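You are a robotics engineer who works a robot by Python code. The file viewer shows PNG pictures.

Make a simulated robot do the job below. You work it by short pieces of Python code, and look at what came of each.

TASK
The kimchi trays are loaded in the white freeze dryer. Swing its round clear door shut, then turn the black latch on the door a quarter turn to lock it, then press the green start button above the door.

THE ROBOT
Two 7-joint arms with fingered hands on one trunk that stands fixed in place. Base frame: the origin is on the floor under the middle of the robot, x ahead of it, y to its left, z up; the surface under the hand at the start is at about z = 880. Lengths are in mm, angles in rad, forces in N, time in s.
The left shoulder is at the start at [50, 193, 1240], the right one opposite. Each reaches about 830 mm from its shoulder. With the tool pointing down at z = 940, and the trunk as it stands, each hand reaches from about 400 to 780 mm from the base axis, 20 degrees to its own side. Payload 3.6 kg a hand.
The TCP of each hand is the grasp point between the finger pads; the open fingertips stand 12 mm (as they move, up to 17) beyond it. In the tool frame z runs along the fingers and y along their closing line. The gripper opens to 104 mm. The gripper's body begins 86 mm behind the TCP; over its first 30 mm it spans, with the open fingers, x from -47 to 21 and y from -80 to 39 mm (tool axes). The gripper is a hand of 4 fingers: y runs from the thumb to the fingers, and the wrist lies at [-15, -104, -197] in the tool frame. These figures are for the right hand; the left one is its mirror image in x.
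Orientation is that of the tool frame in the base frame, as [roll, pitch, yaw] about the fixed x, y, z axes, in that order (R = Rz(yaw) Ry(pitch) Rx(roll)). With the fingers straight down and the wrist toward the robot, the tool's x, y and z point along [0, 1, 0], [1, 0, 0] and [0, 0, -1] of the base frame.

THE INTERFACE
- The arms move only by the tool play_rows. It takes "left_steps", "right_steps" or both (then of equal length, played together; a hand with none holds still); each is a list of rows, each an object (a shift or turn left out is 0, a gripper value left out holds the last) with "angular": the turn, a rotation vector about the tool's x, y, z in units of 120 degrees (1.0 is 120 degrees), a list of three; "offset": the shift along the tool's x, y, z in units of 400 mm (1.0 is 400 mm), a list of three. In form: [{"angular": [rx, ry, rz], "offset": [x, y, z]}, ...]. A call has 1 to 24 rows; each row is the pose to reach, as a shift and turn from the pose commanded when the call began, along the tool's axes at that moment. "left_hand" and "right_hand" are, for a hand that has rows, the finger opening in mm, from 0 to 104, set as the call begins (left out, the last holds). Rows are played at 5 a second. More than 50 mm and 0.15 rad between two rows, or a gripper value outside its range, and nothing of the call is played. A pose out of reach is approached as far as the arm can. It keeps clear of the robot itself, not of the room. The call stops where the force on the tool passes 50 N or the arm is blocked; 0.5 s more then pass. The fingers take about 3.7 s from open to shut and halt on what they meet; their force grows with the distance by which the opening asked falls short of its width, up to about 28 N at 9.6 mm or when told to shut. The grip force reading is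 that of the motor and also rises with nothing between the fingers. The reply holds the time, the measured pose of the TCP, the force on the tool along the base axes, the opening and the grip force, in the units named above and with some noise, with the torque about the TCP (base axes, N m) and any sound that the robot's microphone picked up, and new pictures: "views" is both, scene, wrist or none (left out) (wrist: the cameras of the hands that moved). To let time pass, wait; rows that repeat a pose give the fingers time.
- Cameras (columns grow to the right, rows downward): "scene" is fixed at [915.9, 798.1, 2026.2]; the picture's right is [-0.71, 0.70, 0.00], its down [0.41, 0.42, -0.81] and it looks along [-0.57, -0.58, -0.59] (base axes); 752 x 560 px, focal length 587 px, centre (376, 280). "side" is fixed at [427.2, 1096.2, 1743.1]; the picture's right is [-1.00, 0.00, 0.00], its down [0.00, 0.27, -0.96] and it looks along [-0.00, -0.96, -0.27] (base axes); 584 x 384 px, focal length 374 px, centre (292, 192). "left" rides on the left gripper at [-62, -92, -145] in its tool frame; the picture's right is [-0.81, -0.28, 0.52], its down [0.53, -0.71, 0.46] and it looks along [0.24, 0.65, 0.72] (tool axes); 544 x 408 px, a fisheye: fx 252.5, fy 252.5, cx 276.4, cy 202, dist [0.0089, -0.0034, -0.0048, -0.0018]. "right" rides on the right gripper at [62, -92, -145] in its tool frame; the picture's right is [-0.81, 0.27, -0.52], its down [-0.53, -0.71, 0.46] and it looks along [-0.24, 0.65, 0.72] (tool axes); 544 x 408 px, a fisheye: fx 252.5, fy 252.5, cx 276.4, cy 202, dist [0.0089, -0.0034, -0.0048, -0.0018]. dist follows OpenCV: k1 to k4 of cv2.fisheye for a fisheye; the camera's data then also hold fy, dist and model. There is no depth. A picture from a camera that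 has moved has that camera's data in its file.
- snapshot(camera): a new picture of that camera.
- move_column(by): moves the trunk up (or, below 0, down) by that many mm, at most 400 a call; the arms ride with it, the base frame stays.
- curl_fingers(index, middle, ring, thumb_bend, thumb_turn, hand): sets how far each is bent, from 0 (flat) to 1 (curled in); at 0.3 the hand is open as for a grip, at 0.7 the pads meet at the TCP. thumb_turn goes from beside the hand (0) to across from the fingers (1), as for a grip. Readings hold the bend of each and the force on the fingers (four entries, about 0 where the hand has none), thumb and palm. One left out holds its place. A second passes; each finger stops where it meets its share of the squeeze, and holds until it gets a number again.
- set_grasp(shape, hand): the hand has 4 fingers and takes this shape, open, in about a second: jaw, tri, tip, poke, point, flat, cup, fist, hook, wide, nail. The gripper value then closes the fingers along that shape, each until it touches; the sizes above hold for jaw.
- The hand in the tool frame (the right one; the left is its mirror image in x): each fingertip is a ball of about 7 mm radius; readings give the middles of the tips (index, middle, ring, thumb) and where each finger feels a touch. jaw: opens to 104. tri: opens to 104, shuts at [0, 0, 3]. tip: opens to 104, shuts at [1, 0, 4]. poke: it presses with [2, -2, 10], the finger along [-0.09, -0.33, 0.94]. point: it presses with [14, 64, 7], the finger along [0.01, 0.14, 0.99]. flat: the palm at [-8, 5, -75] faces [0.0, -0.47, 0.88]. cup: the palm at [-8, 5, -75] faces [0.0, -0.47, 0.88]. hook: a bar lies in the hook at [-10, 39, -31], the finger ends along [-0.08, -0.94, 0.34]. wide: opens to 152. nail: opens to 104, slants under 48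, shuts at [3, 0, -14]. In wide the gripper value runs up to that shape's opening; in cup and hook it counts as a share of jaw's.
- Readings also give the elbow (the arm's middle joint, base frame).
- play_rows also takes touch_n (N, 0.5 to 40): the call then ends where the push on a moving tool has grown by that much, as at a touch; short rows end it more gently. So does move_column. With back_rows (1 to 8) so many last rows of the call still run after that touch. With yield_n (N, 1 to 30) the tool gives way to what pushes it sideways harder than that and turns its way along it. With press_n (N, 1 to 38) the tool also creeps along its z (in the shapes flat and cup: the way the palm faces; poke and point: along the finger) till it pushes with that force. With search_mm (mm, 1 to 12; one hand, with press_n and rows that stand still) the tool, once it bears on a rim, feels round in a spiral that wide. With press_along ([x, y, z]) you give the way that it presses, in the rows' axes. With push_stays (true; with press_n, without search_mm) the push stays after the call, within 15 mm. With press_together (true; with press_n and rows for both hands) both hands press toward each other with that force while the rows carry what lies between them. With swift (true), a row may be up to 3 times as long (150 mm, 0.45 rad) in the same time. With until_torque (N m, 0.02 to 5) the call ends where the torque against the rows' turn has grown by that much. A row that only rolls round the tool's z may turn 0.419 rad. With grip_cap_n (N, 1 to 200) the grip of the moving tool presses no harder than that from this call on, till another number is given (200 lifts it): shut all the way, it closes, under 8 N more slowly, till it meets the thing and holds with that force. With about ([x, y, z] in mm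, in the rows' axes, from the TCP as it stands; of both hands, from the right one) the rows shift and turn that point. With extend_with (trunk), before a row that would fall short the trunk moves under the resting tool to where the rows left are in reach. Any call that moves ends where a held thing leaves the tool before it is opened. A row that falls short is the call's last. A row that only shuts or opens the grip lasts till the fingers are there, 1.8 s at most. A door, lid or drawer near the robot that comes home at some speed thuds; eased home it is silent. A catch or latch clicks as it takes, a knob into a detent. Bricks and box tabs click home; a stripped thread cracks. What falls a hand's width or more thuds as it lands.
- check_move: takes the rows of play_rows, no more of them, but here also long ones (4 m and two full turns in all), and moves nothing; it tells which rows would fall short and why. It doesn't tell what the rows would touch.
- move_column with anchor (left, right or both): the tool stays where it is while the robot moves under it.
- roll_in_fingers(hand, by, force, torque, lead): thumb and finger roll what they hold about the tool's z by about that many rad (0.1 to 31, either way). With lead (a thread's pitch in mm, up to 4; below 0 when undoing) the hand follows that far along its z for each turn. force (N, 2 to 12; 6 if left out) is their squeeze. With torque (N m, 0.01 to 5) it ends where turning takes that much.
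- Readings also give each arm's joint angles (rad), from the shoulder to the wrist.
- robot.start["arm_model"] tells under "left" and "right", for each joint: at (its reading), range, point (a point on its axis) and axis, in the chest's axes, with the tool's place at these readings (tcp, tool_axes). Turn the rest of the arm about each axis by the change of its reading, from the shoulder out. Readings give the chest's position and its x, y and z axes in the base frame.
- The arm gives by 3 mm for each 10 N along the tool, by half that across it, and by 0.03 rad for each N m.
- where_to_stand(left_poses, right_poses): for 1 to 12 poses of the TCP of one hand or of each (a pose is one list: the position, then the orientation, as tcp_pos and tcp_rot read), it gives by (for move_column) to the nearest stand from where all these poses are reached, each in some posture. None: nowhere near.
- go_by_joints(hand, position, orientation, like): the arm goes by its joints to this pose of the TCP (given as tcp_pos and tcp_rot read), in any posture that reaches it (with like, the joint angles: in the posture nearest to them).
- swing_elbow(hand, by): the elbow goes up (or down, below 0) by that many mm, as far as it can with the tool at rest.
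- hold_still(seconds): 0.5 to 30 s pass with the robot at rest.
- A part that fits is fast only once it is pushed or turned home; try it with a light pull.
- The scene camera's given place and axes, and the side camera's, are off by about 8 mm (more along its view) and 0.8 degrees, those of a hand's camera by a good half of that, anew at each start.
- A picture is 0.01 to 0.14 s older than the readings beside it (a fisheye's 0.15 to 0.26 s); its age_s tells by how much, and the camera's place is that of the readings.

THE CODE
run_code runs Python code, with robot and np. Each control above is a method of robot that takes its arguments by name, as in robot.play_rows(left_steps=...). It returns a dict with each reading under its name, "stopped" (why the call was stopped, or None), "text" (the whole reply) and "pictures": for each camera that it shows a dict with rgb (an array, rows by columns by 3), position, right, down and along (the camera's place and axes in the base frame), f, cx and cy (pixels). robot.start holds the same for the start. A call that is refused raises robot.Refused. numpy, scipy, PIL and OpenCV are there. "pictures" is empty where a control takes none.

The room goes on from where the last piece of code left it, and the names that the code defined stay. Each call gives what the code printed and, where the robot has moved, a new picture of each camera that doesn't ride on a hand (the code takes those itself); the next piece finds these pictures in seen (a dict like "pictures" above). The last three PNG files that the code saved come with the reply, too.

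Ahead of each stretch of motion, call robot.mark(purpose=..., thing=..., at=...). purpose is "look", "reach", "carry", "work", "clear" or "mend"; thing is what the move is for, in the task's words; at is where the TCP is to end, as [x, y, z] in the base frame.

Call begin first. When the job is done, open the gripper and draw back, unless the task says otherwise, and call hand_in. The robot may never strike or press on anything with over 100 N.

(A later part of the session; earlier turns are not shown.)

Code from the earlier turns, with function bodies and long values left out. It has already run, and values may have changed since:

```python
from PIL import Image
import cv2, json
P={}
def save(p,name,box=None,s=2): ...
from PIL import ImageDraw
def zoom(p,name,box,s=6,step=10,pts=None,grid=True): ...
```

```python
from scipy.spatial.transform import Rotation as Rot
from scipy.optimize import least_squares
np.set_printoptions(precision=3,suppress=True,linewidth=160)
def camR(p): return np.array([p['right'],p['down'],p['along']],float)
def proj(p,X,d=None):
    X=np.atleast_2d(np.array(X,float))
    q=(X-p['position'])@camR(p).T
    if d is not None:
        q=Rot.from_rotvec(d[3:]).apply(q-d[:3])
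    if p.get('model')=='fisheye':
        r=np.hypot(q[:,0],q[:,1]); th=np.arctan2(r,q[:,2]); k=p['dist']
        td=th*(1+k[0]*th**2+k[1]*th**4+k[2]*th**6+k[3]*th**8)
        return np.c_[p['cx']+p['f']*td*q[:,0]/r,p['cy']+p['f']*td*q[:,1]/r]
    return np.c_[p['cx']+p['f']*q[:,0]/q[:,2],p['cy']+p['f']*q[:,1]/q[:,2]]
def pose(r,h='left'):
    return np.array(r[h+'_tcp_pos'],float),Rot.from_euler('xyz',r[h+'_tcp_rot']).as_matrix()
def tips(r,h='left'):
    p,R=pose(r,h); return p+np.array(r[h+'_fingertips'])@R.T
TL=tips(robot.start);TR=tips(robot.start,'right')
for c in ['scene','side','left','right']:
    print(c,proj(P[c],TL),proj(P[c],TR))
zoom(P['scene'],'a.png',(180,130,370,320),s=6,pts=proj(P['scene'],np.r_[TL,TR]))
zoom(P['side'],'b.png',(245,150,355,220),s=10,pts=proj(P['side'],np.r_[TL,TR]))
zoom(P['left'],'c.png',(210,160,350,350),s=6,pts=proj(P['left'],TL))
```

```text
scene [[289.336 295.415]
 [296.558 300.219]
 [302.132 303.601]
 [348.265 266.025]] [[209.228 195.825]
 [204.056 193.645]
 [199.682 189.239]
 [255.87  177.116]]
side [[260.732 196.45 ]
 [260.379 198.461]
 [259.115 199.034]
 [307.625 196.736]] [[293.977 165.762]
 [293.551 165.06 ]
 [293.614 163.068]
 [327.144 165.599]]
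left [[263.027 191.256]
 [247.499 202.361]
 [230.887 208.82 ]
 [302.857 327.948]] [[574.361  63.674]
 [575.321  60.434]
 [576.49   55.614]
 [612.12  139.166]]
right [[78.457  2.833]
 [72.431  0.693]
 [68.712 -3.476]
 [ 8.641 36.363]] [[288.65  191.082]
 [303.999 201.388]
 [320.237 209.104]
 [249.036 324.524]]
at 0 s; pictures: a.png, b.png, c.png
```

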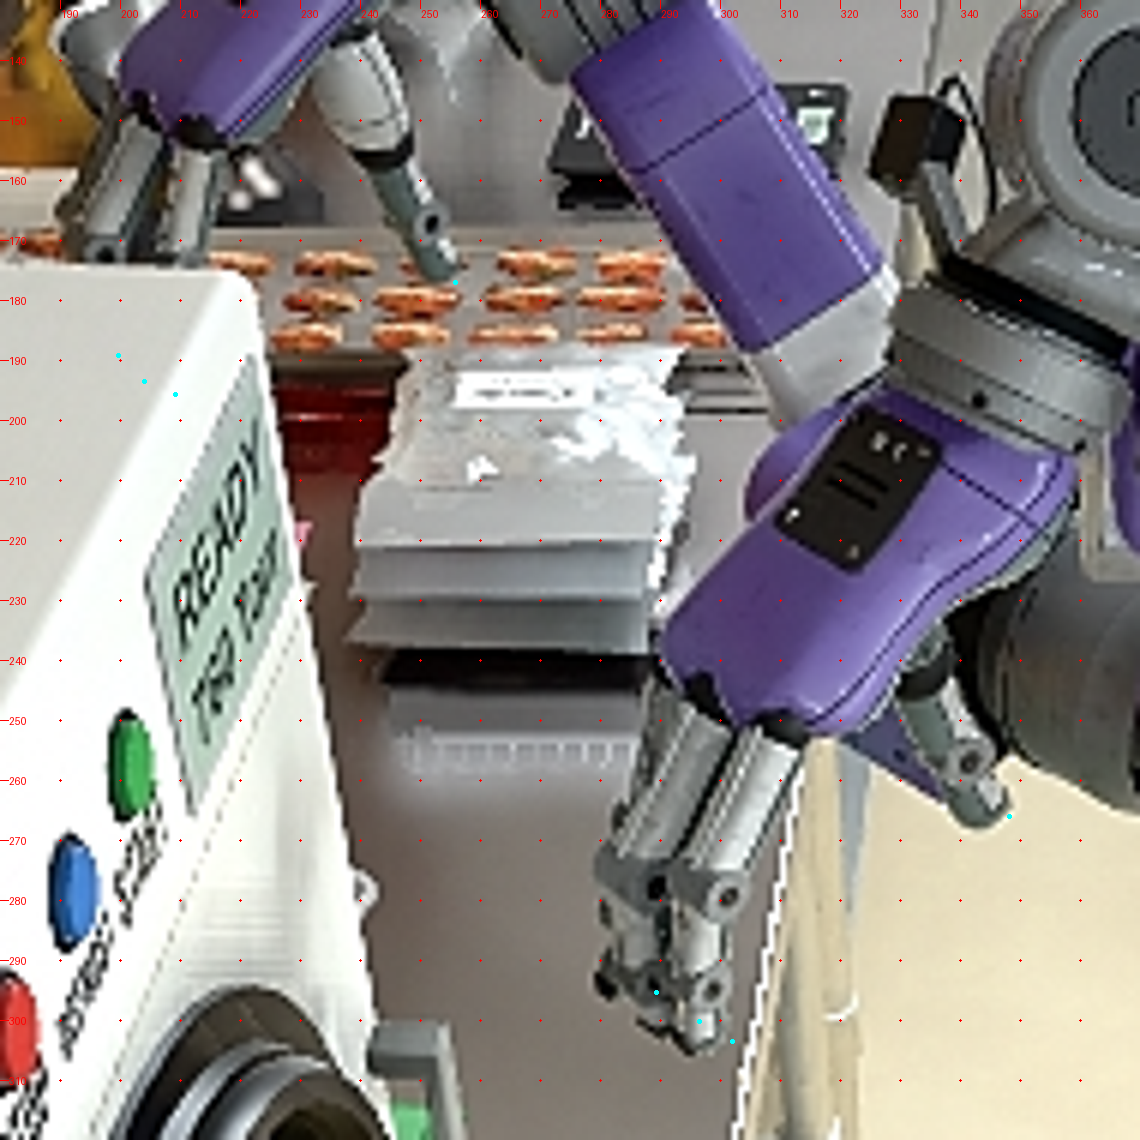

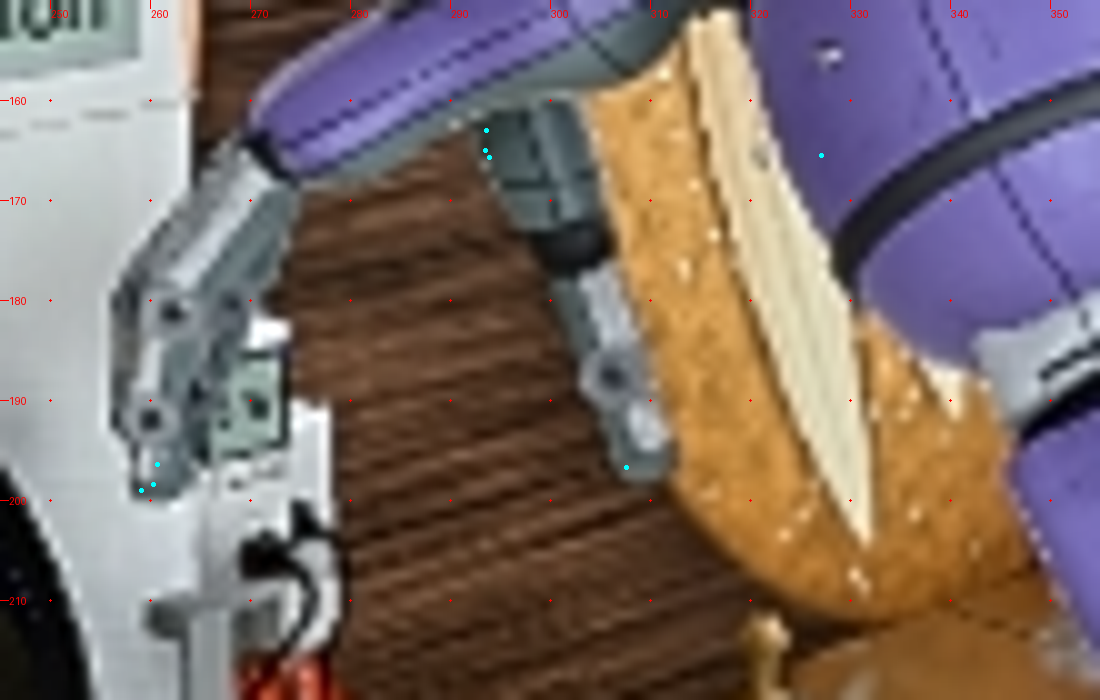

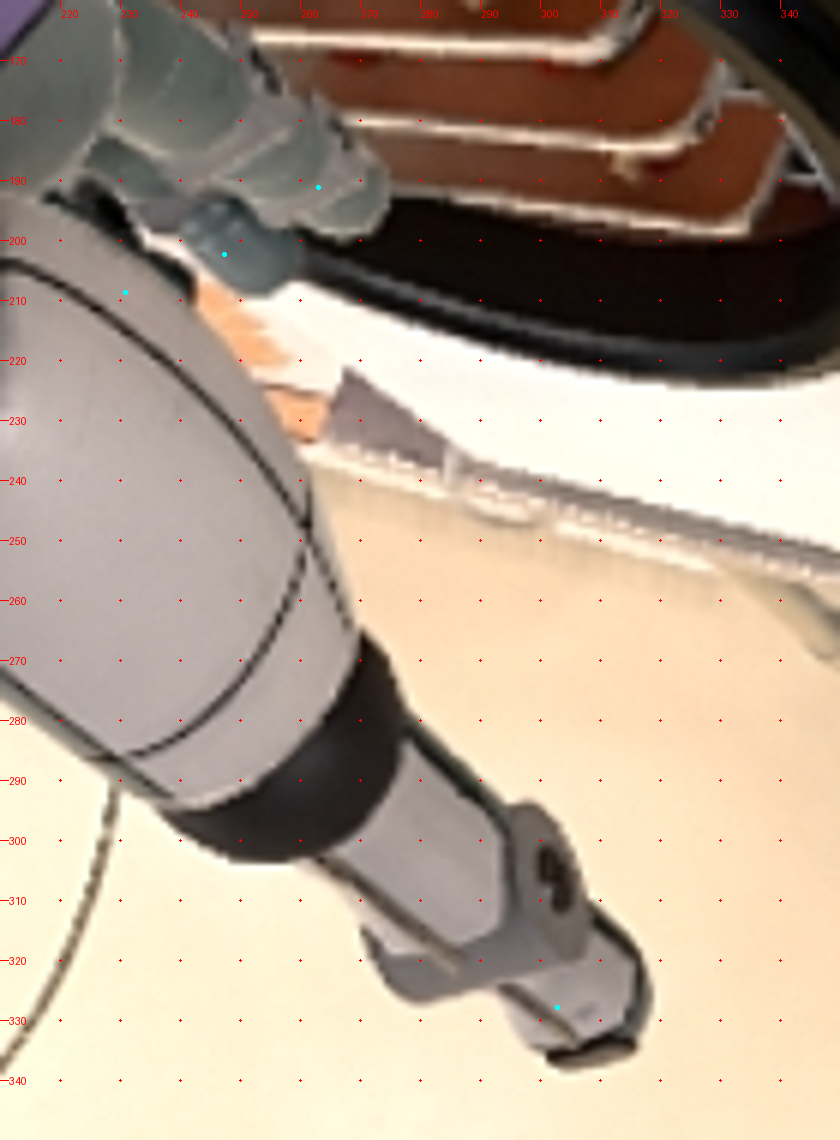

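```python
obs={
'green':dict(scene=(202.2,257.6),side=(213.3,147.6),left=(181.2,51.5)),
'blue':dict(scene=(192.7,278.8),side=(196.1,150.1),left=(161.3,65.2)),
'red':dict(scene=(182.3,302.2),side=(177.6,152.5),left=(146.3,76.3)),
'dBL':dict(scene=(211.8,266),side=(226.3,161.6),left=(228.6,66.8)),
'dTL':dict(scene=(204.2,226.5),side=(225,135.3),left=(183.8,17.2)),
'dBR':dict(side=(258.9,155.9),left=(330.5,36)),
'dTR':dict(scene=(221.8,188.8),side=(258.7,131)),
'kTL':dict(left=(376.7,177),scene=(252.5,305)),
'kTR':dict(left=(389.6,178),scene=(254.5,300.5)),
'kBL':dict(left=(390.5,216),scene=(259,349.5),side=(264.5,245.3)),
'kBR':dict(left=(400.3,217),scene=(261,345.5),side=(269,244.5)),
'h1':dict(scene=(471.5,500.5),side=(243.8,342),left=(148.3,331)),
'h2':dict(scene=(534.5,480.5),side=(298.2,359.3),left=(142.7,376.3)),
'shaft':dict(scene=(479.5,449.5),side=(290,325.5),left=(162.5,363.5)),
'camtip':dict(scene=(477,469),side=(290,349),left=(180.5,365)),
'bFN':dict(scene=(201,521.5),side=(110.3,251.5)),
'bFF':dict(scene=(205,506.5),side=(120,248.5)),
'bRN':dict(scene=(164.3,521.3),side=(103,245.3)),
'bRF':dict(scene=(169.5,506),side=(112.5,242.7)),
'screw':dict(scene=(238,536.7),side=(123.2,275.2)),
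'plA':dict(scene=(195,540.5),side=(107,263.7)),
'plB':dict(scene=(247.5,525.5),side=(127.5,269)),
}
known=[(TL[3],'scene',(343,263.5)),(TL[2],'scene',(296.5,301.5)),(TR[3],'scene',(253,174)),(TL[3],'side',(309,195.3)),(TL[2],'side',(261,197.3)),
       (TL[0],'left',(266.5,192)),(TL[1],'left',(251.5,202.5)),(TL[3],'left',(307,327))]
def ray(p,uv):
    x=(uv[0]-p['cx'])/p['f'];y=(uv[1]-p['cy'])/p['f']
    if p.get('model')=='fisheye':
        td=np.hypot(x,y);th=td;k=p['dist']
        for _ in range(30): th=td/(1+k[0]*th**2+k[1]*th**4+k[2]*th**6+k[3]*th**8)
        v=np.array([np.sin(th)*x/td,np.sin(th)*y/td,np.cos(th)])
    else: v=np.array([x,y,1.]);v/=np.linalg.norm(v)
    return np.array(p['position'],float),camR(p).T@v
def tri(rs):
    A=sum(np.eye(3)-np.outer(d,d) for o,d in rs);b=sum((np.eye(3)-np.outer(d,d))@o for o,d in rs)
    return np.linalg.solve(A,b)
cams=['scene','side','left'];names=list(obs)
X0=np.array([tri([ray(P[c],uv) for c,uv in obs[n].items()]) for n in names])
def res(v):
    D={c:v[6*i:6*i+6] for i,c in enumerate(cams)};X=v[18:].reshape(-1,3);out=[]
    for n,x in zip(names,X):
        for c,uv in obs[n].items(): out+=list((proj(P[c],x,D[c])[0]-uv)/0.7)
    for x,c,uv in known: out+=list((proj(P[c],x,D[c])[0]-uv)/(1.2 if c!='left' else 2.5))
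    for c in cams:
        s=1 if c!='left' else .55
        out+=list(D[c][:3]/(np.array([5,5,8])*s))+list(D[c][3:]/(0.009*s))
    G=dict(zip(names,X))
    out+=[(G['green'][2]-G['red'][2])/.5,(G['h1'][2]-G['h2'][2])/2,(G['dBL'][2]-G['dBR'][2])/.5]
    out+=list((G['dBL']-G['dTL'])[:2]/.7)+list((G['kBL']-G['kTL'])[:2]/.7)
    out+=[((G['kTL']+G['kBL'])[2]/2-(G['h1']+G['h2'])[2]/2)/20]
    return np.array(out)
sol=least_squares(res,np.r_[np.zeros(18),X0.ravel()],loss='soft_l1',x_scale='jac')
D={c:sol.x[6*i:6*i+6] for i,c in enumerate(cams)};G=dict(zip(names,sol.x[18:].reshape(-1,3)))
print(D,np.sqrt(np.mean(sol.fun**2)))
for n,x0 in zip(names,X0): print(n,G[n].round(1),x0.round(1),[ (proj(P[c],G[n],D[c])[0]-uv).round(1) for c,uv in obs[n].items()])
```

```text
{'scene': array([ 6.42 ,  0.662, -5.019,  0.003, -0.002,  0.004]), 'side': array([-0.695, -0.375, 13.551,  0.005,  0.005,  0.004]), 'left': array([-2.394, -0.207, -1.929, -0.001,  0.001, -0.001])} 0.4124368501349004
green [ 623.3  178.5 1588.3] [ 623.5  174.  1590.5] [array([0. , 0.2]), array([0.2, 0.2]), array([ 0. , -0.1])]
blue [ 657.2  212.2 1588.2] [ 657.6  207.6 1590.1] [array([0., 0.]), array([-0.,  0.]), array([-0. , -0.1])]
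red [ 690.9  245.9 1588.2] [ 691.6  241.5 1590.1] [array([ 0. , -0.1]), array([-0.1,  0.1]), array([-0.1, -0.1])]
dBL [ 598.8  151.1 1548.9] [ 598.3  146.2 1550.8] [array([0.1, 0.3]), array([-0.1, -0.2]), array([ 0.1, -0. ])]
dTL [ 598.8  151.2 1615. ] [ 598.9  146.9 1617.1] [array([-0. , -0.1]), array([-0., -0.]), array([0.1, 0.1])]
dBR [ 522.6   74.2 1548.9] [ 516.8   75.  1552.3] [array([ 0.1, -0. ]), array([-0. , -0.1])]
dTR [ 522.2   74.5 1616.2] [ 520.3   61.7 1619. ] [array([ 0. , -0.1]), array([-0.1,  0.1])]
kTL [ 509.8   91.2 1393.8] [ 510.8   86.7 1396. ] [array([-0.1, -0.3]), array([0.1, 0.3])]
kTR [ 499.4   80.9 1393.4] [ 500.7   76.7 1395.2] [array([-0. ,  0.2]), array([-0.3, -0.2])]
kBL [ 510.    91.3 1290.9] [ 509.8   86.4 1293.4] [array([ 0.1, -0.1]), array([ 0.2, -0.1]), array([0.4, 0.2])]
kBR [ 500.3   81.  1288.8] [ 499.1   76.2 1291.3] [array([-0. ,  0.7]), array([-0.6, -0.5]), array([-0.5,  0.2])]
h1 [ 506.7  572.2 1339.8] [ 506.9  564.5 1336.5] [array([-0.4,  0.4]), array([ 0.2, -0.1]), array([-0.3,  0.5])]
h2 [ 419.7  612.3 1339.6] [ 418.4  604.8 1335.3] [array([-0.2, -0.5]), array([0.2, 0.7]), array([-0.3, -0.7])]
shaft [ 433.7  530.3 1341.3] [ 432.9  522.6 1338.4] [array([0.3, 0. ]), array([-0.3, -0.3]), array([0.3, 0.1])]
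camtip [ 433.4  532.2 1297.1] [ 432.8  525.6 1293.8] [array([0.7, 0.4]), array([-0.2, -1.3]), array([ 0.7, -0.1])]
bFN [ 791.9  402.4 1417.5] [ 795.7  393.9 1418.1] [array([-0. ,  0.1]), array([ 0.1, -0.1])]
bFF [ 778.7  389.1 1417.7] [ 782.3  380.3 1418.3] [array([ 0., -0.]), array([-0.,  0.])]
bRN [ 821.2  373.  1417.1] [ 824.9  364.9 1418.6] [array([ 0. , -0.1]), array([-0.1,  0.1])]
bRF [ 807.6  359.8 1417.3] [ 811.1  351.4 1418.6] [array([ 0., -0.]), array([-0.,  0.])]
screw [ 762.6  422.5 1376. ] [ 766.3  412.9 1375. ] [array([-0.,  0.]), array([ 0., -0.])]
plA [ 803.6  399.9 1389.3] [ 807.5  391.1 1389.5] [array([-0.,  0.]), array([ 0.1, -0.1])]
plB [ 750.4  427.6 1391.9] [ 754.   418.1 1391.1] [array([ 0. , -0.1]), array([-0.2,  0.2])]
at 0 s; pictures: none, as the robot has not moved
```

```python
def corr(p,d):
    q=dict(p);R=camR(p);q['position']=np.array(p['position'])+R.T@d[:3]
    R2=Rot.from_rotvec(d[3:]).as_matrix()@R
    q['right'],q['down'],q['along']=R2;return q
C={c:corr(P[c],D[c]) for c in cams}
rim={'scene':[(400,405.3),(420,404.3),(440,405),(460,409),(480,419.5),(490,429.5),(498.5,450),(460,526),(440,541.5),(420,554.3),(290,448.3),(270,462.7),(250,483),(235,505)],
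     'side':[(135,229.5),(127,241),(170,213.7),(190,215.5),(210,224),(230,236.5),(250,255.5),(277,300),(281,310),(281,366),(275.5,378),(133,323),(138,333)],
     'left':[(228.2,298),(224.3,312),(214.8,331),(200,347.8),(185,357.5),(130,357.5),(138,361)]}
def doorpts(v,t):
    cx,cy,cz,a,R=v;d=np.array([np.cos(a),np.sin(a),0])
    return np.array([cx,cy,cz])+R*(np.outer(np.cos(t),d)+np.outer(np.sin(t),[0,0,1]))
T=np.linspace(0,2*np.pi,6000)
def rr(v):
    X=doorpts(v,T);out=[]
    for c,l in rim.items():
        uv=proj(C[c],X)
        for q in l:
            e=uv-q;i=np.argmin((e**2).sum(1));t=uv[min(i+1,len(T)-1)]-uv[max(i-1,0)];t/=np.linalg.norm(t)
            out.append(e[i,0]*t[1]-e[i,1]*t[0])
    return out
s=least_squares(rr,[595,485,1340,np.radians(155),185],x_scale=[1,1,1,.01,1],diff_step=1e-4)
print(s.x,np.degrees(s.x[3]),s.fun.round(1))
U=np.array([1,1,0])/2**.5;N=np.array([-1,1,0])/2**.5;Z=np.array([0,0,1.])
a=s.x[3];d0=np.array([np.cos(a),np.sin(a),0]);m0=np.array([np.sin(a),-np.cos(a),0])
for n in G: print(n,'u %.1f n %.1f'%(G[n]@U,G[n]@N+317),' door d %.1f m %.1f'%((G[n]-s.x[:3])@d0,(G[n]-s.x[:3])@m0))
# hinge pin
for c,uv,z in [('side',(118.5,287),1341),('side',(119,293),1325),('scene',(208.5,558),1345)]:
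    o,dd=ray(C[c],uv);print(c,o,dd, [((o+dd*((nn-317-o@N)/(dd@N)))@U).round(1) for nn in (25,30,35,40)])
doorfit=s.x.copy()
zoom(P['scene'],'a.png',(150,280,560,560),s=3,pts=proj(C['scene'],doorpts(s.x,T[::100])),grid=False)
```

```text
[ 608.132  486.82  1340.016    2.706  185.126] 155.0214333946617 [-0.2 -0.6 -0.2  0.2  0.1  0.2  0.8 -0.1 -1.2 -1.7 -0.4  0.4  0.1 -0.2  0.9  1.1  0.3  0.2 -1.  -1.  -1.  -0.8 -0.1  0.1  0.7 -0.5 -0.4 -0.2 -0.2 -0.   0.
 -0.1 -0.8 -1.2]
green u 567.0 n 2.4  door d -144.0 m -273.1
blue u 614.7 n 2.3  door d -160.5 m -228.3
red u 662.5 n 2.3  door d -176.8 m -183.4
dBL u 530.3 n 0.5  door d -133.3 m -308.3
dTL u 530.3 n 0.5  door d -133.3 m -308.2
dBR u 422.0 n -0.1  door d -96.7 m -410.2
dTR u 421.9 n 0.5  door d -96.2 m -410.1
kTL u 424.9 n 21.0  door d -77.9 m -400.2
kTR u 410.3 n 21.1  door d -72.8 m -413.9
kBL u 425.1 n 20.9  door d -78.1 m -400.0
kBR u 411.0 n 20.5  door d -73.7 m -413.4
h1 u 762.9 n 363.3  door d 128.0 m 34.5
h2 u 729.7 n 453.2  door d 223.8 m 34.1
shaft u 681.7 n 385.3  door d 176.5 m -34.2
camtip u 682.8 n 386.9  door d 177.5 m -32.7
bFN u 844.5 n 41.6  door d -202.2 m 1.1
bFF u 825.8 n 41.5  door d -195.9 m -16.5
bRN u 844.5 n 0.1  door d -241.2 m -13.1
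bRF u 825.5 n 0.4  door d -234.5 m -30.9
screw u 838.0 n 76.5  door d -167.2 m 6.9
plA u 851.0 n 31.5  door d -213.9 m 3.7
plB u 833.0 n 88.8  door d -154.0 m 6.4
side [ 427.886 1083.066 1739.742] [ 0.413 -0.784 -0.463] [np.float64(833.8), np.float64(835.4), np.float64(836.9), np.float64(838.5)]
side [ 427.886 1083.066 1739.742] [ 0.41  -0.778 -0.475] [np.float64(834.5), np.float64(836.1), np.float64(837.6), np.float64(839.1)]
scene [ 914.425  805.772 2028.61 ] [-0.148 -0.502 -0.852] [np.float64(822.0), np.float64(831.1), np.float64(840.3), np.float64(849.5)]
at 0 s; pictures: a.png
```

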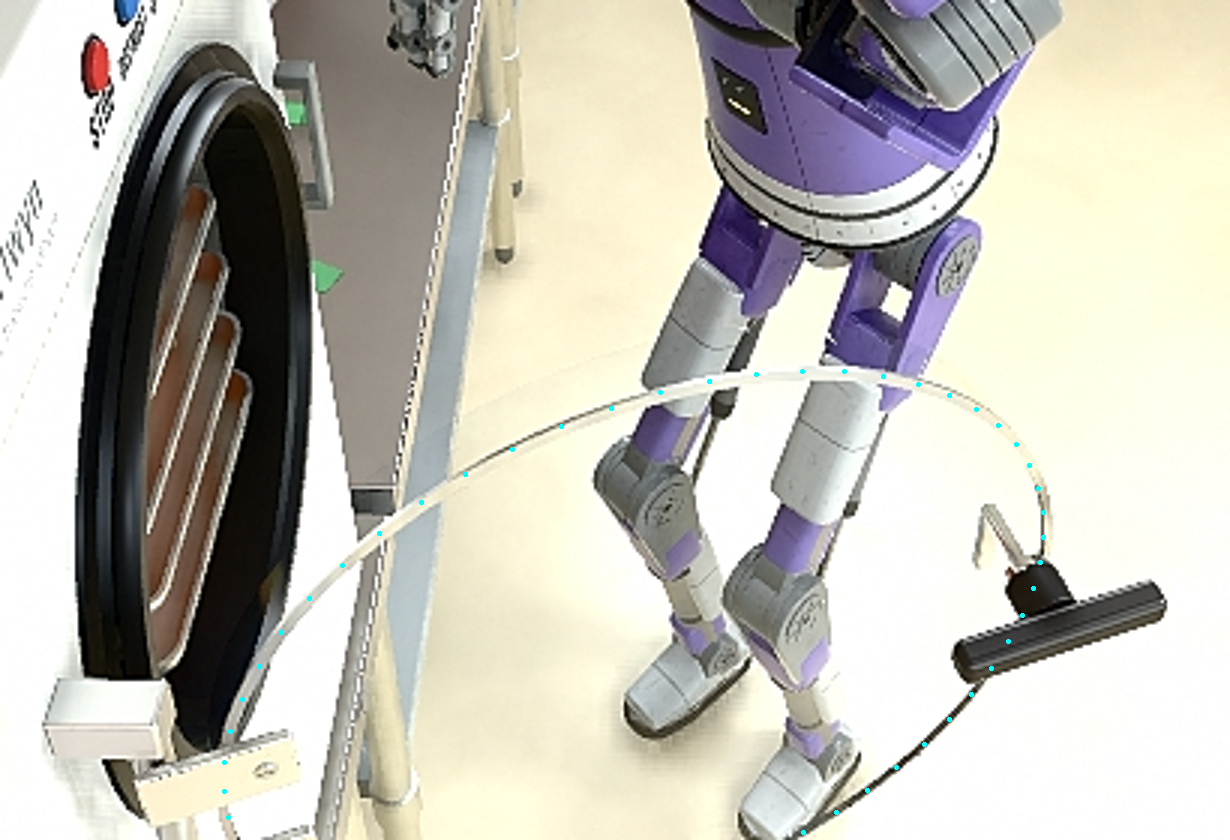

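```python
AM=robot.start['arm_model']['left']
q0=np.array(AM['at']);lim=np.array(AM['range']);JP=np.array(AM['point']);JA=np.array(AM['axis']);JA/=np.linalg.norm(JA,axis=1)[:,None]
chest=np.array(robot.start['chest position']);CA=np.array(robot.start['chest axes']).T
def rv(v): return cv2.Rodrigues(np.asarray(v,float))[0]
def fk(q):
    R=np.eye(3);t=np.zeros(3);pts=[]
    for i in range(7):
        pts.append(R@JP[i]+t)
        Ri=rv(JA[i]*(q[i]-q0[i]));t=t+R@(JP[i]-Ri@JP[i]);R=R@Ri
    p=R@np.array(AM['tcp'])+t
    return chest+CA@p,CA@R@np.array(AM['tool_axes']).T,chest+np.array(pts)@CA.T
print(fk(q0))
def ik(p,R,qs,w=0.02):
    def f(q):
        a,b,_=fk(q);return np.r_[(a-p)/100,Rot.from_matrix(R.T@b).as_rotvec()*2,w*(q-qs)]
    s=least_squares(f,np.clip(qs,lim[:,0]+1e-3,lim[:,1]-1e-3),bounds=(lim[:,0],lim[:,1]))
    return s.x,np.linalg.norm(s.fun[:6])*100
H=np.array([792.7,389.6,0])
def dm(ang):
    a=np.radians(ang);return np.array([np.cos(a),np.sin(a),0]),np.array([np.sin(a),-np.cos(a),0])
def dpt(ang,r,o,z):
    d,m=dm(ang);return H+r*d+o*m+z*Z
def ori(yaw,pitch,roll=0):
    y=np.radians(yaw);p=np.radians(pitch)
    z=np.array([np.cos(y)*np.cos(p),np.sin(y)*np.cos(p),-np.sin(p)]);x=np.array([-np.sin(y),np.cos(y),0])
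    return np.c_[x,np.cross(z,x),z]@rv([0,0,np.radians(roll)])
def eul(R): return list(Rot.from_matrix(R).as_euler('xyz'))
hc=dpt(225,384.5,44.5,1340);print(hc)
def rows(p0,R0,poses):
    return [dict(offset=list(R0.T@(p-p0)/400),angular=list(Rot.from_matrix(R0.T@R).as_rotvec()/np.radians(120))) for p,R in poses]
p0,R0=pose(robot.start)
tests={'A0':(hc,ori(-45,0)),'A45':(hc,ori(-45,0,-45)),'A1':(hc,ori(-45,0,-90)),'B0':(hc,ori(-45,0,180)),'B1':(hc,ori(-45,0,90)),
 'btn':(G['green']+10*N,ori(-45,-19)),'btn0':(G['green']+10*N,ori(-45,0)),'btn90':(G['green']+10*N,ori(-26,0,-90)),'btn45':(G['green']+10*N,ori(-32,-13,-45))}
for yw in (-30,-45,-60,-75):
    for pt in (0,30,50):
        tests['push%d_%d'%(yw,pt)]=(dpt(155,340,35,1410),ori(yw,pt))
for k,(p,R) in tests.items():
    q,e=ik(p,R,q0);pts=fk(q)[2]
    print(k,'err %.1f'%e,q.round(2),'elbow',pts[3].round(),'wrist',pts[5].round(),np.linalg.norm(pts[5]-pts[1]).round())
```

```text
(array([ 447.068,  193.1  , 1474.501]), array([[ 0.   ,  1.   , -0.001],
       [ 1.   , -0.001, -0.   ],
       [-0.   , -0.001, -1.   ]]), array([[  50.686,  125.1  , 1239.772],
       [  50.686,  193.1  , 1239.772],
       [ 105.465,  245.7  , 1294.436],
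       [ 237.302,  345.6  , 1440.001],
       [ 281.253,  317.2  , 1521.271],
       [ 342.883,  208.2  , 1671.891],
       [ 375.886,  208.2  , 1627.944]]))
[ 489.351  149.184 1340.   ]
A0 err 0.1 [ 0.84  0.99 -0.23  2.19  1.05  0.12  0.26] elbow [ 157.  451. 1096.] wrist [ 360.  299. 1236.] 327.0
A45 err 0.1 [ 0.87 -0.    0.22  2.45  0.58 -1.02  0.67] elbow [227. 198. 981.] wrist [ 305.  244. 1256.] 260.0
A1 err 0.2 [ 1.13  0.27 -0.02  2.51  0.31 -1.65  1.81] elbow [ 280.  274. 1042.] wrist [ 276.  215. 1325.] 242.0
B0 err 19.5 [ 2.97  1.16 -2.11  1.96  2.2  -0.89  3.  ] elbow [ 140.  468. 1360.] wrist [ 357.  296. 1443.] 382.0
B1 err 0.1 [ 1.34  0.3   0.29  1.77  1.79 -1.73 -1.91] elbow [ 311.  293. 1098.] wrist [ 424.  363. 1355.] 426.0
btn err 0.1 [ 2.01  0.77 -1.03  1.28  1.06  0.45  0.6 ] elbow [ 290.  393. 1272.] wrist [ 519.  304. 1425.] 516.0
btn0 err 0.1 [ 1.83  0.47 -0.2   1.25  1.68 -0.63 -0.54] elbow [ 333.  329. 1239.] wrist [ 487.  336. 1484.] 520.0
btn90 err 0.1 [ 2.31  0.58 -0.94  1.5   0.52 -1.45  2.32] elbow [ 299.  345. 1356.] wrist [ 393.  178. 1573.] 478.0
btn45 err 0.1 [ 1.68  0.3  -0.21  1.67  0.04 -0.75  1.37] elbow [ 348.  281. 1192.] wrist [ 436.  224. 1462.] 446.0
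push-30_0 err 0.1 [ 1.51  0.82  0.73  0.9   1.76 -1.39 -1.02] elbow [ 240.  435. 1178.] wrist [ 336.  677. 1306.] 565.0
push-30_30 err 0.1 [ 2.06  1.22 -0.57  0.61  2.15 -1.39 -0.99] elbow [ 170.  480. 1280.] wrist [ 314.  690. 1418.] 590.0
push-30_50 err 9.1 [ 2.59  1.   -0.95  0.2   1.77 -1.62 -1.06] elbow [ 191.  442. 1368.] wrist [ 320.  671. 1489.] 603.0
push-45_0 err 8.7 [ 1.96  1.04 -0.19  0.19  2.41 -1.59 -1.28] elbow [ 213.  459. 1273.] wrist [ 363.  705. 1304.] 603.0
push-45_30 err 28.1 [ 2.33  1.06 -0.62  0.2   2.05 -1.66 -1.17] elbow [ 195.  458. 1326.] wrist [ 327.  702. 1406.] 603.0
push-45_50 err 43.0 [ 2.54  1.01 -0.86  0.2   1.81 -1.73 -1.15] elbow [ 193.  445. 1361.] wrist [ 324.  677. 1473.] 603.0
push-60_0 err 41.2 [ 1.93  1.01 -0.12  0.19  2.43 -1.66 -1.15] elbow [ 219.  456. 1268.] wrist [ 374.  699. 1294.] 603.0
push-60_30 err 64.8 [ 2.27  1.05 -0.52  0.19  2.09 -1.76 -1.16] elbow [ 200.  457. 1319.] wrist [ 337.  701. 1392.] 603.0
push-60_50 err 77.3 [ 2.49  1.   -0.76  0.2   1.83 -1.84 -1.21] elbow [ 197.  446. 1355.] wrist [ 331.  679. 1461.] 603.0
push-75_0 err 71.7 [ 1.89  0.98 -0.1   0.19  2.52 -1.73 -1.01] elbow [ 227.  451. 1261.] wrist [ 389.  690. 1281.] 603.0
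push-75_30 err 100.6 [ 2.21  1.03 -0.4   0.19  2.1  -1.87 -1.12] elbow [ 206.  455. 1312.] wrist [ 350.  698. 1378.] 603.0
push-75_50 err 111.4 [ 2.44  0.99 -0.66  0.19  1.83 -1.96 -1.27] elbow [ 202.  445. 1350.] wrist [ 341.  677. 1452.] 603.0
at 0 s; pictures: none, as the robot has not moved
```

```python
from scipy.interpolate import CubicSpline
from scipy.spatial.transform import Slerp
def handballs(g):
    yt=g/2+7;B=[]
    def seg(a,b,ra,rb,n=5):
        for t in np.linspace(0,1,n): B.append(list(np.array(a)*(1-t)+np.array(b)*t)+[ra*(1-t)+rb*t])
    for x0,x1 in((-6,-14),(11,11),(27,37)):
        pip=((x0+x1)/2,yt*.55+30,-36)
        seg((x0,yt,3),pip,7,10);seg(pip,(x1,28,-78),10,11);seg((x1,28,-82),(x1*.8,-40,-130),12,16)
    seg((0,-yt,2),(0,-36,-95),8,17,8)
    B+= [[15,-62,-142,42],[15,-104,-197,52],[-62,-92,-145,24]]
    return np.array(B)
def doorclear(p,R,g,ang,q=None):
    B=handballs(g);X=p+B[:,:3]@R.T;rad=B[:,3]
    if q is not None:
        pts=fk(q)[2]
        E=np.array([pts[3]*(1-t)+pts[5]*t for t in np.linspace(0,1,7)])
        X=np.r_[X,E];rad=np.r_[rad,[65]*7]
    d,m=dm(ang);r=(X-H)@d;o=(X-H)@m;z=X[:,2]-1340
    pane=np.hypot(np.maximum(np.hypot(r-208.3,z)-187,0),np.maximum(abs(o-1)-11,0))-rad
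    bar=np.sqrt(np.maximum(abs(r-384.5)-52,0)**2+np.maximum(abs(o-44.5)-8,0)**2+np.maximum(abs(z)-8,0)**2)-rad
    hub=np.hypot(np.maximum(np.hypot(r-384.5,z)-14,0),np.maximum(abs(o-5)-31,0))-rad
    cam=np.sqrt(np.maximum(abs(r-384.5)-8,0)**2+np.maximum(abs(o+24)-3,0)**2+np.maximum(abs(z+22)-25,0)**2)-rad
    body=np.sqrt(np.maximum(X@N+317,0)**2+np.maximum(abs(X@U-627)-232,0)**2+np.maximum(X[:,2]-1640,0)**2)-rad
    return np.array([pane.min(),bar.min(),hub.min(),cam.min(),body.min()]).round(0)
def ease(n,a=0.25,b=0.25):
    t=(np.arange(n*20)+.5)/(n*20);v=np.minimum(1,np.minimum(t/max(a,1e-6),(1-t)/max(b,1e-6)))
    s=np.cumsum(v)/v.sum();return s[19::20]
def spl(W,S):
    W=np.array(W,float);k=np.r_[0,np.cumsum(np.linalg.norm(np.diff(W,axis=0),axis=1)**.6)];k/=k[-1]
    return CubicSpline(k,W,bc_type='natural')(S)
def slerp(Ra,Rb,S): return Slerp([0,1],Rot.from_matrix([Ra,Rb]))(np.clip(S,0,1)).as_matrix()
GAP=48;PITCH=12
itip=np.array([-6,GAP/2+7,3.5])
def pushpose(ang,o=19):
    f=(ang-155)/70
    R=ori(-41-4*min(1,f*4),PITCH);return dpt(ang,358,o,1284)-R@itip,R
pe,Re=pushpose(155,30)
S=ease(24,.2,.2)
W=[p0,dpt(155,385,-160,1335),dpt(155,428,-20,1262),dpt(155,408,36,1254),pe]
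sr=np.clip(S/0.72,0,1);sr=sr+0.5*sr*(1-sr)*sr
appr=list(zip(spl(W,S),slerp(R0,Re,sr)))
def audit(poses,qs,angs,g,pp,Rp):
    q=qs
    for (p,R),a in zip(poses,np.broadcast_to(angs,len(poses))):
        q,e=ik(p,R,q);pts=fk(q)[2]
        print(p.round(),'step %.0f %.3f'%(np.linalg.norm(p-pp),Rot.from_matrix(Rp.T@R).magnitude()),'e %.1f'%e,q.round(2),'D',np.linalg.norm(pts[5]-pts[1]).round(),doorclear(p,R,g,a,q));pp,Rp=p,R
    return q
qa=audit(appr,q0,155,GAP,p0,R0)
angs=np.linspace(155,225,11);sw=[pushpose(a) for a in angs]
qb=audit(sw,qa,angs,GAP,*appr[-1])
print(robot.check_move(left_steps=rows(p0,R0,appr))['text'])
Rg=ori(-45,PITCH)
turn=[(hc+3*N,rv(N*np.radians(t))@Rg) for t in (0,20,40,60,80,90,100,108)]
qc=audit(turn,qb,225,16,*sw[-1])
print(robot.check_move(left_steps=rows(p0,R0,appr[2::3]+sw[::2]+turn))['text'])
```

```text
[ 446.  196. 1473.] step 4 0.011 e 0.0 [ 2.72  0.61 -1.22  1.27  1.55 -2.    0.67] D 518.0 [218. 259. 211. 213.  90.]
[ 442.  204. 1467.] step 11 0.035 e 0.0 [ 2.7   0.67 -1.2   1.34  1.56 -1.98  0.68] D 506.0 [209. 247. 201. 203. 100.]
[ 436.  219. 1457.] step 19 0.060 e 0.0 [ 2.67  0.77 -1.17  1.46  1.57 -1.94  0.69] D 486.0 [199. 229. 188. 191. 116.]
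[ 427.  239. 1444.] step 26 0.086 e 0.0 [ 2.63  0.9  -1.13  1.61  1.59 -1.86  0.69] D 459.0 [193. 214. 180. 183. 139.]
[ 416.  265. 1426.] step 33 0.114 e 0.0 [ 2.57  1.08 -1.08  1.76  1.62 -1.75  0.65] D 428.0 [200. 213. 188. 191. 168.]
[ 406.  293. 1408.] step 35 0.126 e 0.0 [ 2.5   1.28 -1.04  1.89  1.67 -1.58  0.57] D 400.0 [186. 229. 203. 207. 200.]
[ 396.  321. 1389.] step 35 0.127 e 0.0 [ 2.45  1.49 -1.06  1.97  1.75 -1.37  0.44] D 381.0 [164. 232. 182. 184. 230.]
[ 388.  349. 1372.] step 34 0.127 e 0.0 [ 2.44  1.68 -1.14  2.01  1.86 -1.16  0.25] D 371.0 [143. 207. 153. 155. 257.]
[ 381.  377. 1354.] step 33 0.126 e 0.0 [ 2.47  1.84 -1.27  2.01  2.02 -0.99  0.  ] D 372.0 [121. 182. 123. 126. 282.]
[ 377.  404. 1337.] step 33 0.122 e 0.0 [ 2.55  1.94 -1.44  1.96  2.2  -0.91 -0.28] D 383.0 [101. 152.  94.  98. 307.]
[ 374.  432. 1320.] step 32 0.117 e 0.0 [ 2.66  2.01 -1.61  1.88  2.37 -0.9  -0.56] D 403.0 [ 79. 121.  68.  71. 330.]
[ 374.  459. 1305.] step 31 0.110 e 0.0 [ 2.79  2.04 -1.76  1.76  2.52 -0.95 -0.79] D 428.0 [ 59.  94.  44.  46. 351.]
[ 376.  485. 1291.] step 30 0.102 e 0.0 [ 2.91  2.05 -1.9   1.61  2.64 -1.04 -0.99] D 458.0 [ 41.  71.  26.  28. 371.]
[ 381.  510. 1279.] step 28 0.091 e 0.0 [ 2.97  2.02 -2.02  1.44  2.79 -1.13 -1.17] D 489.0 [ 25.  50.  19.  11. 387.]
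[ 388.  533. 1269.] step 26 0.079 e 14.2 [ 2.97  1.99 -2.07  1.34  2.86 -1.19 -1.26] D 507.0 [ 13.  30.  27.  11. 401.]
[ 398.  555. 1261.] step 25 0.066 e 34.5 [ 2.97  1.97 -2.08  1.28  2.86 -1.2  -1.29] D 517.0 [ 15.  14.  34.  19. 411.]
[ 409.  574. 1257.] step 23 0.013 e 46.2 [ 2.97  1.93 -2.09  1.21  2.86 -1.2  -1.31] D 527.0 [ 18.  12.  35.  24. 416.]
[ 423.  588. 1255.] step 20 0.000 e 55.5 [ 2.97  1.9  -2.11  1.17  2.86 -1.19 -1.32] D 533.0 [ 17.  14.  36.  35. 417.]
[ 438.  595. 1254.] step 16 0.000 e 63.3 [ 2.97  1.87 -2.14  1.15  2.86 -1.16 -1.33] D 535.0 [ 14.  14.  32.  43. 411.]
[ 452.  593. 1254.] step 14 0.000 e 68.5 [ 2.97  1.86 -2.16  1.17  2.86 -1.11 -1.33] D 533.0 [ 13.  15.  25.  47. 400.]
[ 463.  588. 1254.] step 12 0.000 e 71.7 [ 2.97  1.85 -2.17  1.2   2.86 -1.07 -1.33] D 529.0 [ 13.  14.  17.  47. 389.]
[ 471.  583. 1254.] step 9 0.000 e 73.6 [ 2.97  1.84 -2.18  1.22  2.86 -1.04 -1.33] D 526.0 [ 12.  14.  12.  46. 380.]
[ 476.  580. 1254.] step 6 0.000 e 74.8 [ 2.97  1.84 -2.19  1.23  2.86 -1.02 -1.32] D 524.0 [ 11.  14.  10.  46. 374.]
[ 477.  579. 1254.] step 2 0.000 e 75.2 [ 2.97  1.84 -2.19  1.23  2.86 -1.01 -1.32] D 523.0 [ 11.  14.   9.  46. 372.]
[ 473.  569. 1254.] step 11 0.000 e 70.5 [ 2.97  1.85 -2.19  1.26  2.86 -1.01 -1.32] D 519.0 [  0.  14.   9.  35. 368.]
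[ 455.  529. 1254.] step 44 0.028 e 56.7 [ 2.97  1.92 -2.17  1.39  2.86 -1.01 -1.31] D 499.0 [  0.  14.   9.  36. 353.]
[ 442.  488. 1254.] step 44 0.028 e 46.2 [ 2.97  1.98 -2.17  1.52  2.86 -0.98 -1.3 ] D 475.0 [  0.  14.   9.  38. 333.]
[ 434.  445. 1254.] step 44 0.014 e 37.5 [ 2.97  2.04 -2.19  1.67  2.86 -0.91 -1.3 ] D 446.0 [  0.  14.   8.  38. 308.]
[ 431.  401. 1254.] step 44 0.000 e 30.5 [ 2.97  2.08 -2.22  1.82  2.86 -0.81 -1.31] D 415.0 [  0.  14.   9.  38. 279.]
[ 434.  357. 1254.] step 44 0.000 e 27.4 [ 2.97  2.09 -2.27  1.96  2.86 -0.69 -1.33] D 383.0 [  0.  14.  11.  38. 246.]
[ 442.  314. 1254.] step 44 0.000 e 28.8 [ 2.97  2.07 -2.32  2.08  2.86 -0.54 -1.35] D 354.0 [  0.  14.  12.  38. 210.]
[ 455.  273. 1254.] step 44 0.000 e 35.9 [ 2.97  2.01 -2.38  2.19  2.86 -0.37 -1.36] D 328.0 [  0.  14.  14.  38. 171.]
[ 473.  233. 1254.] step 44 0.000 e 48.6 [ 2.97  1.89 -2.42  2.27  2.86 -0.19 -1.34] D 308.0 [  0.  14.  17.  38. 130.]
[ 496.  195. 1254.] step 44 0.000 e 65.4 [ 2.97  1.71 -2.45  2.31  2.86 -0.01 -1.26] D 298.0 [ 0. 14. 19. 38. 88.]
[ 523.  161. 1254.] step 44 0.000 e 0.1 [ 2.6   1.22 -2.52  2.06  1.55  0.81  0.07] D 359.0 [ 0. 14. 21. 38. 44.]
left hand would fall short: row 15, 16, 17, 18, 19, 20, 21, 22, 23, 24 (row 15: joint 1, 5 at its end (1 is at the shoulder); short by 16.0 mm and 0.052 rad; the last pose is in reach with the trunk moved by -50.0 mm; with extend_with the robot looks for a place from which the rows are in reach)
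left fingertips at the last pose, as now bent (base frame): [[485.0, 565.0, 1311.0], [497.0, 577.0, 1312.0], [506.0, 592.0, 1314.0], [470.0, 586.0, 1197.0]]
[ 487.  151. 1340.] step 93 0.000 e 0.0 [ 2.85  1.36 -2.43  2.21  1.71  0.5   0.03] D 321.0 [22. -1. -1. 56. 66.]
[ 487.  151. 1340.] step 0 0.349 e 0.0 [ 2.9   1.35 -2.47  2.29  2.13  0.53 -0.05] D 301.0 [22. -7. -1. 56. 66.]
[ 487.  151. 1340.] step 0 0.349 e 0.0 [ 2.97  1.34 -2.52  2.36  2.53  0.59 -0.07] D 284.0 [22. -8. -1. 56. 66.]
[ 487.  151. 1340.] step 0 0.349 e 3.2 [ 2.97  1.33 -2.47  2.4   2.86  0.63 -0.02] D 271.0 [22. -8. -1. 56. 66.]
[ 487.  151. 1340.] step 0 0.349 e 24.6 [ 2.97  1.28 -2.52  2.41  2.86  0.67  0.33] D 271.0 [22. -8. -1. 56. 66.]
[ 487.  151. 1340.] step 0 0.175 e 35.2 [ 2.97  1.26 -2.55  2.4   2.86  0.66  0.5 ] D 273.0 [22. -8. -1. 56. 66.]
[ 487.  151. 1340.] step 0 0.175 e 45.2 [ 2.97  1.24 -2.56  2.39  2.86  0.63  0.68] D 276.0 [22. -8. -1. 55. 66.]
[ 487.  151. 1340.] step 0 0.140 e 52.6 [ 2.97  1.24 -2.57  2.37  2.86  0.58  0.82] D 281.0 [22. -8. -1. 55. 66.]
left hand would fall short: row 5, 6, 7, 8, 9, 10, 11, 12, 13, 14, 15, 16, 17, 18, 19, 20, 21, 22 (row 5: joint 1, 5 at its end (1 is at the shoulder); short by 17.0 mm and 0.052 rad; another posture of the arm reaches the last pose; with extend_with the robot looks for a place from which the rows are in reach)
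left fingertips at the last pose, as now bent (base frame): [[537.0, 180.0, 1328.0], [535.0, 176.0, 1312.0], [530.0, 176.0, 1295.0], [441.0, 120.0, 1358.0]]
at 0 s; pictures: scene, side
```

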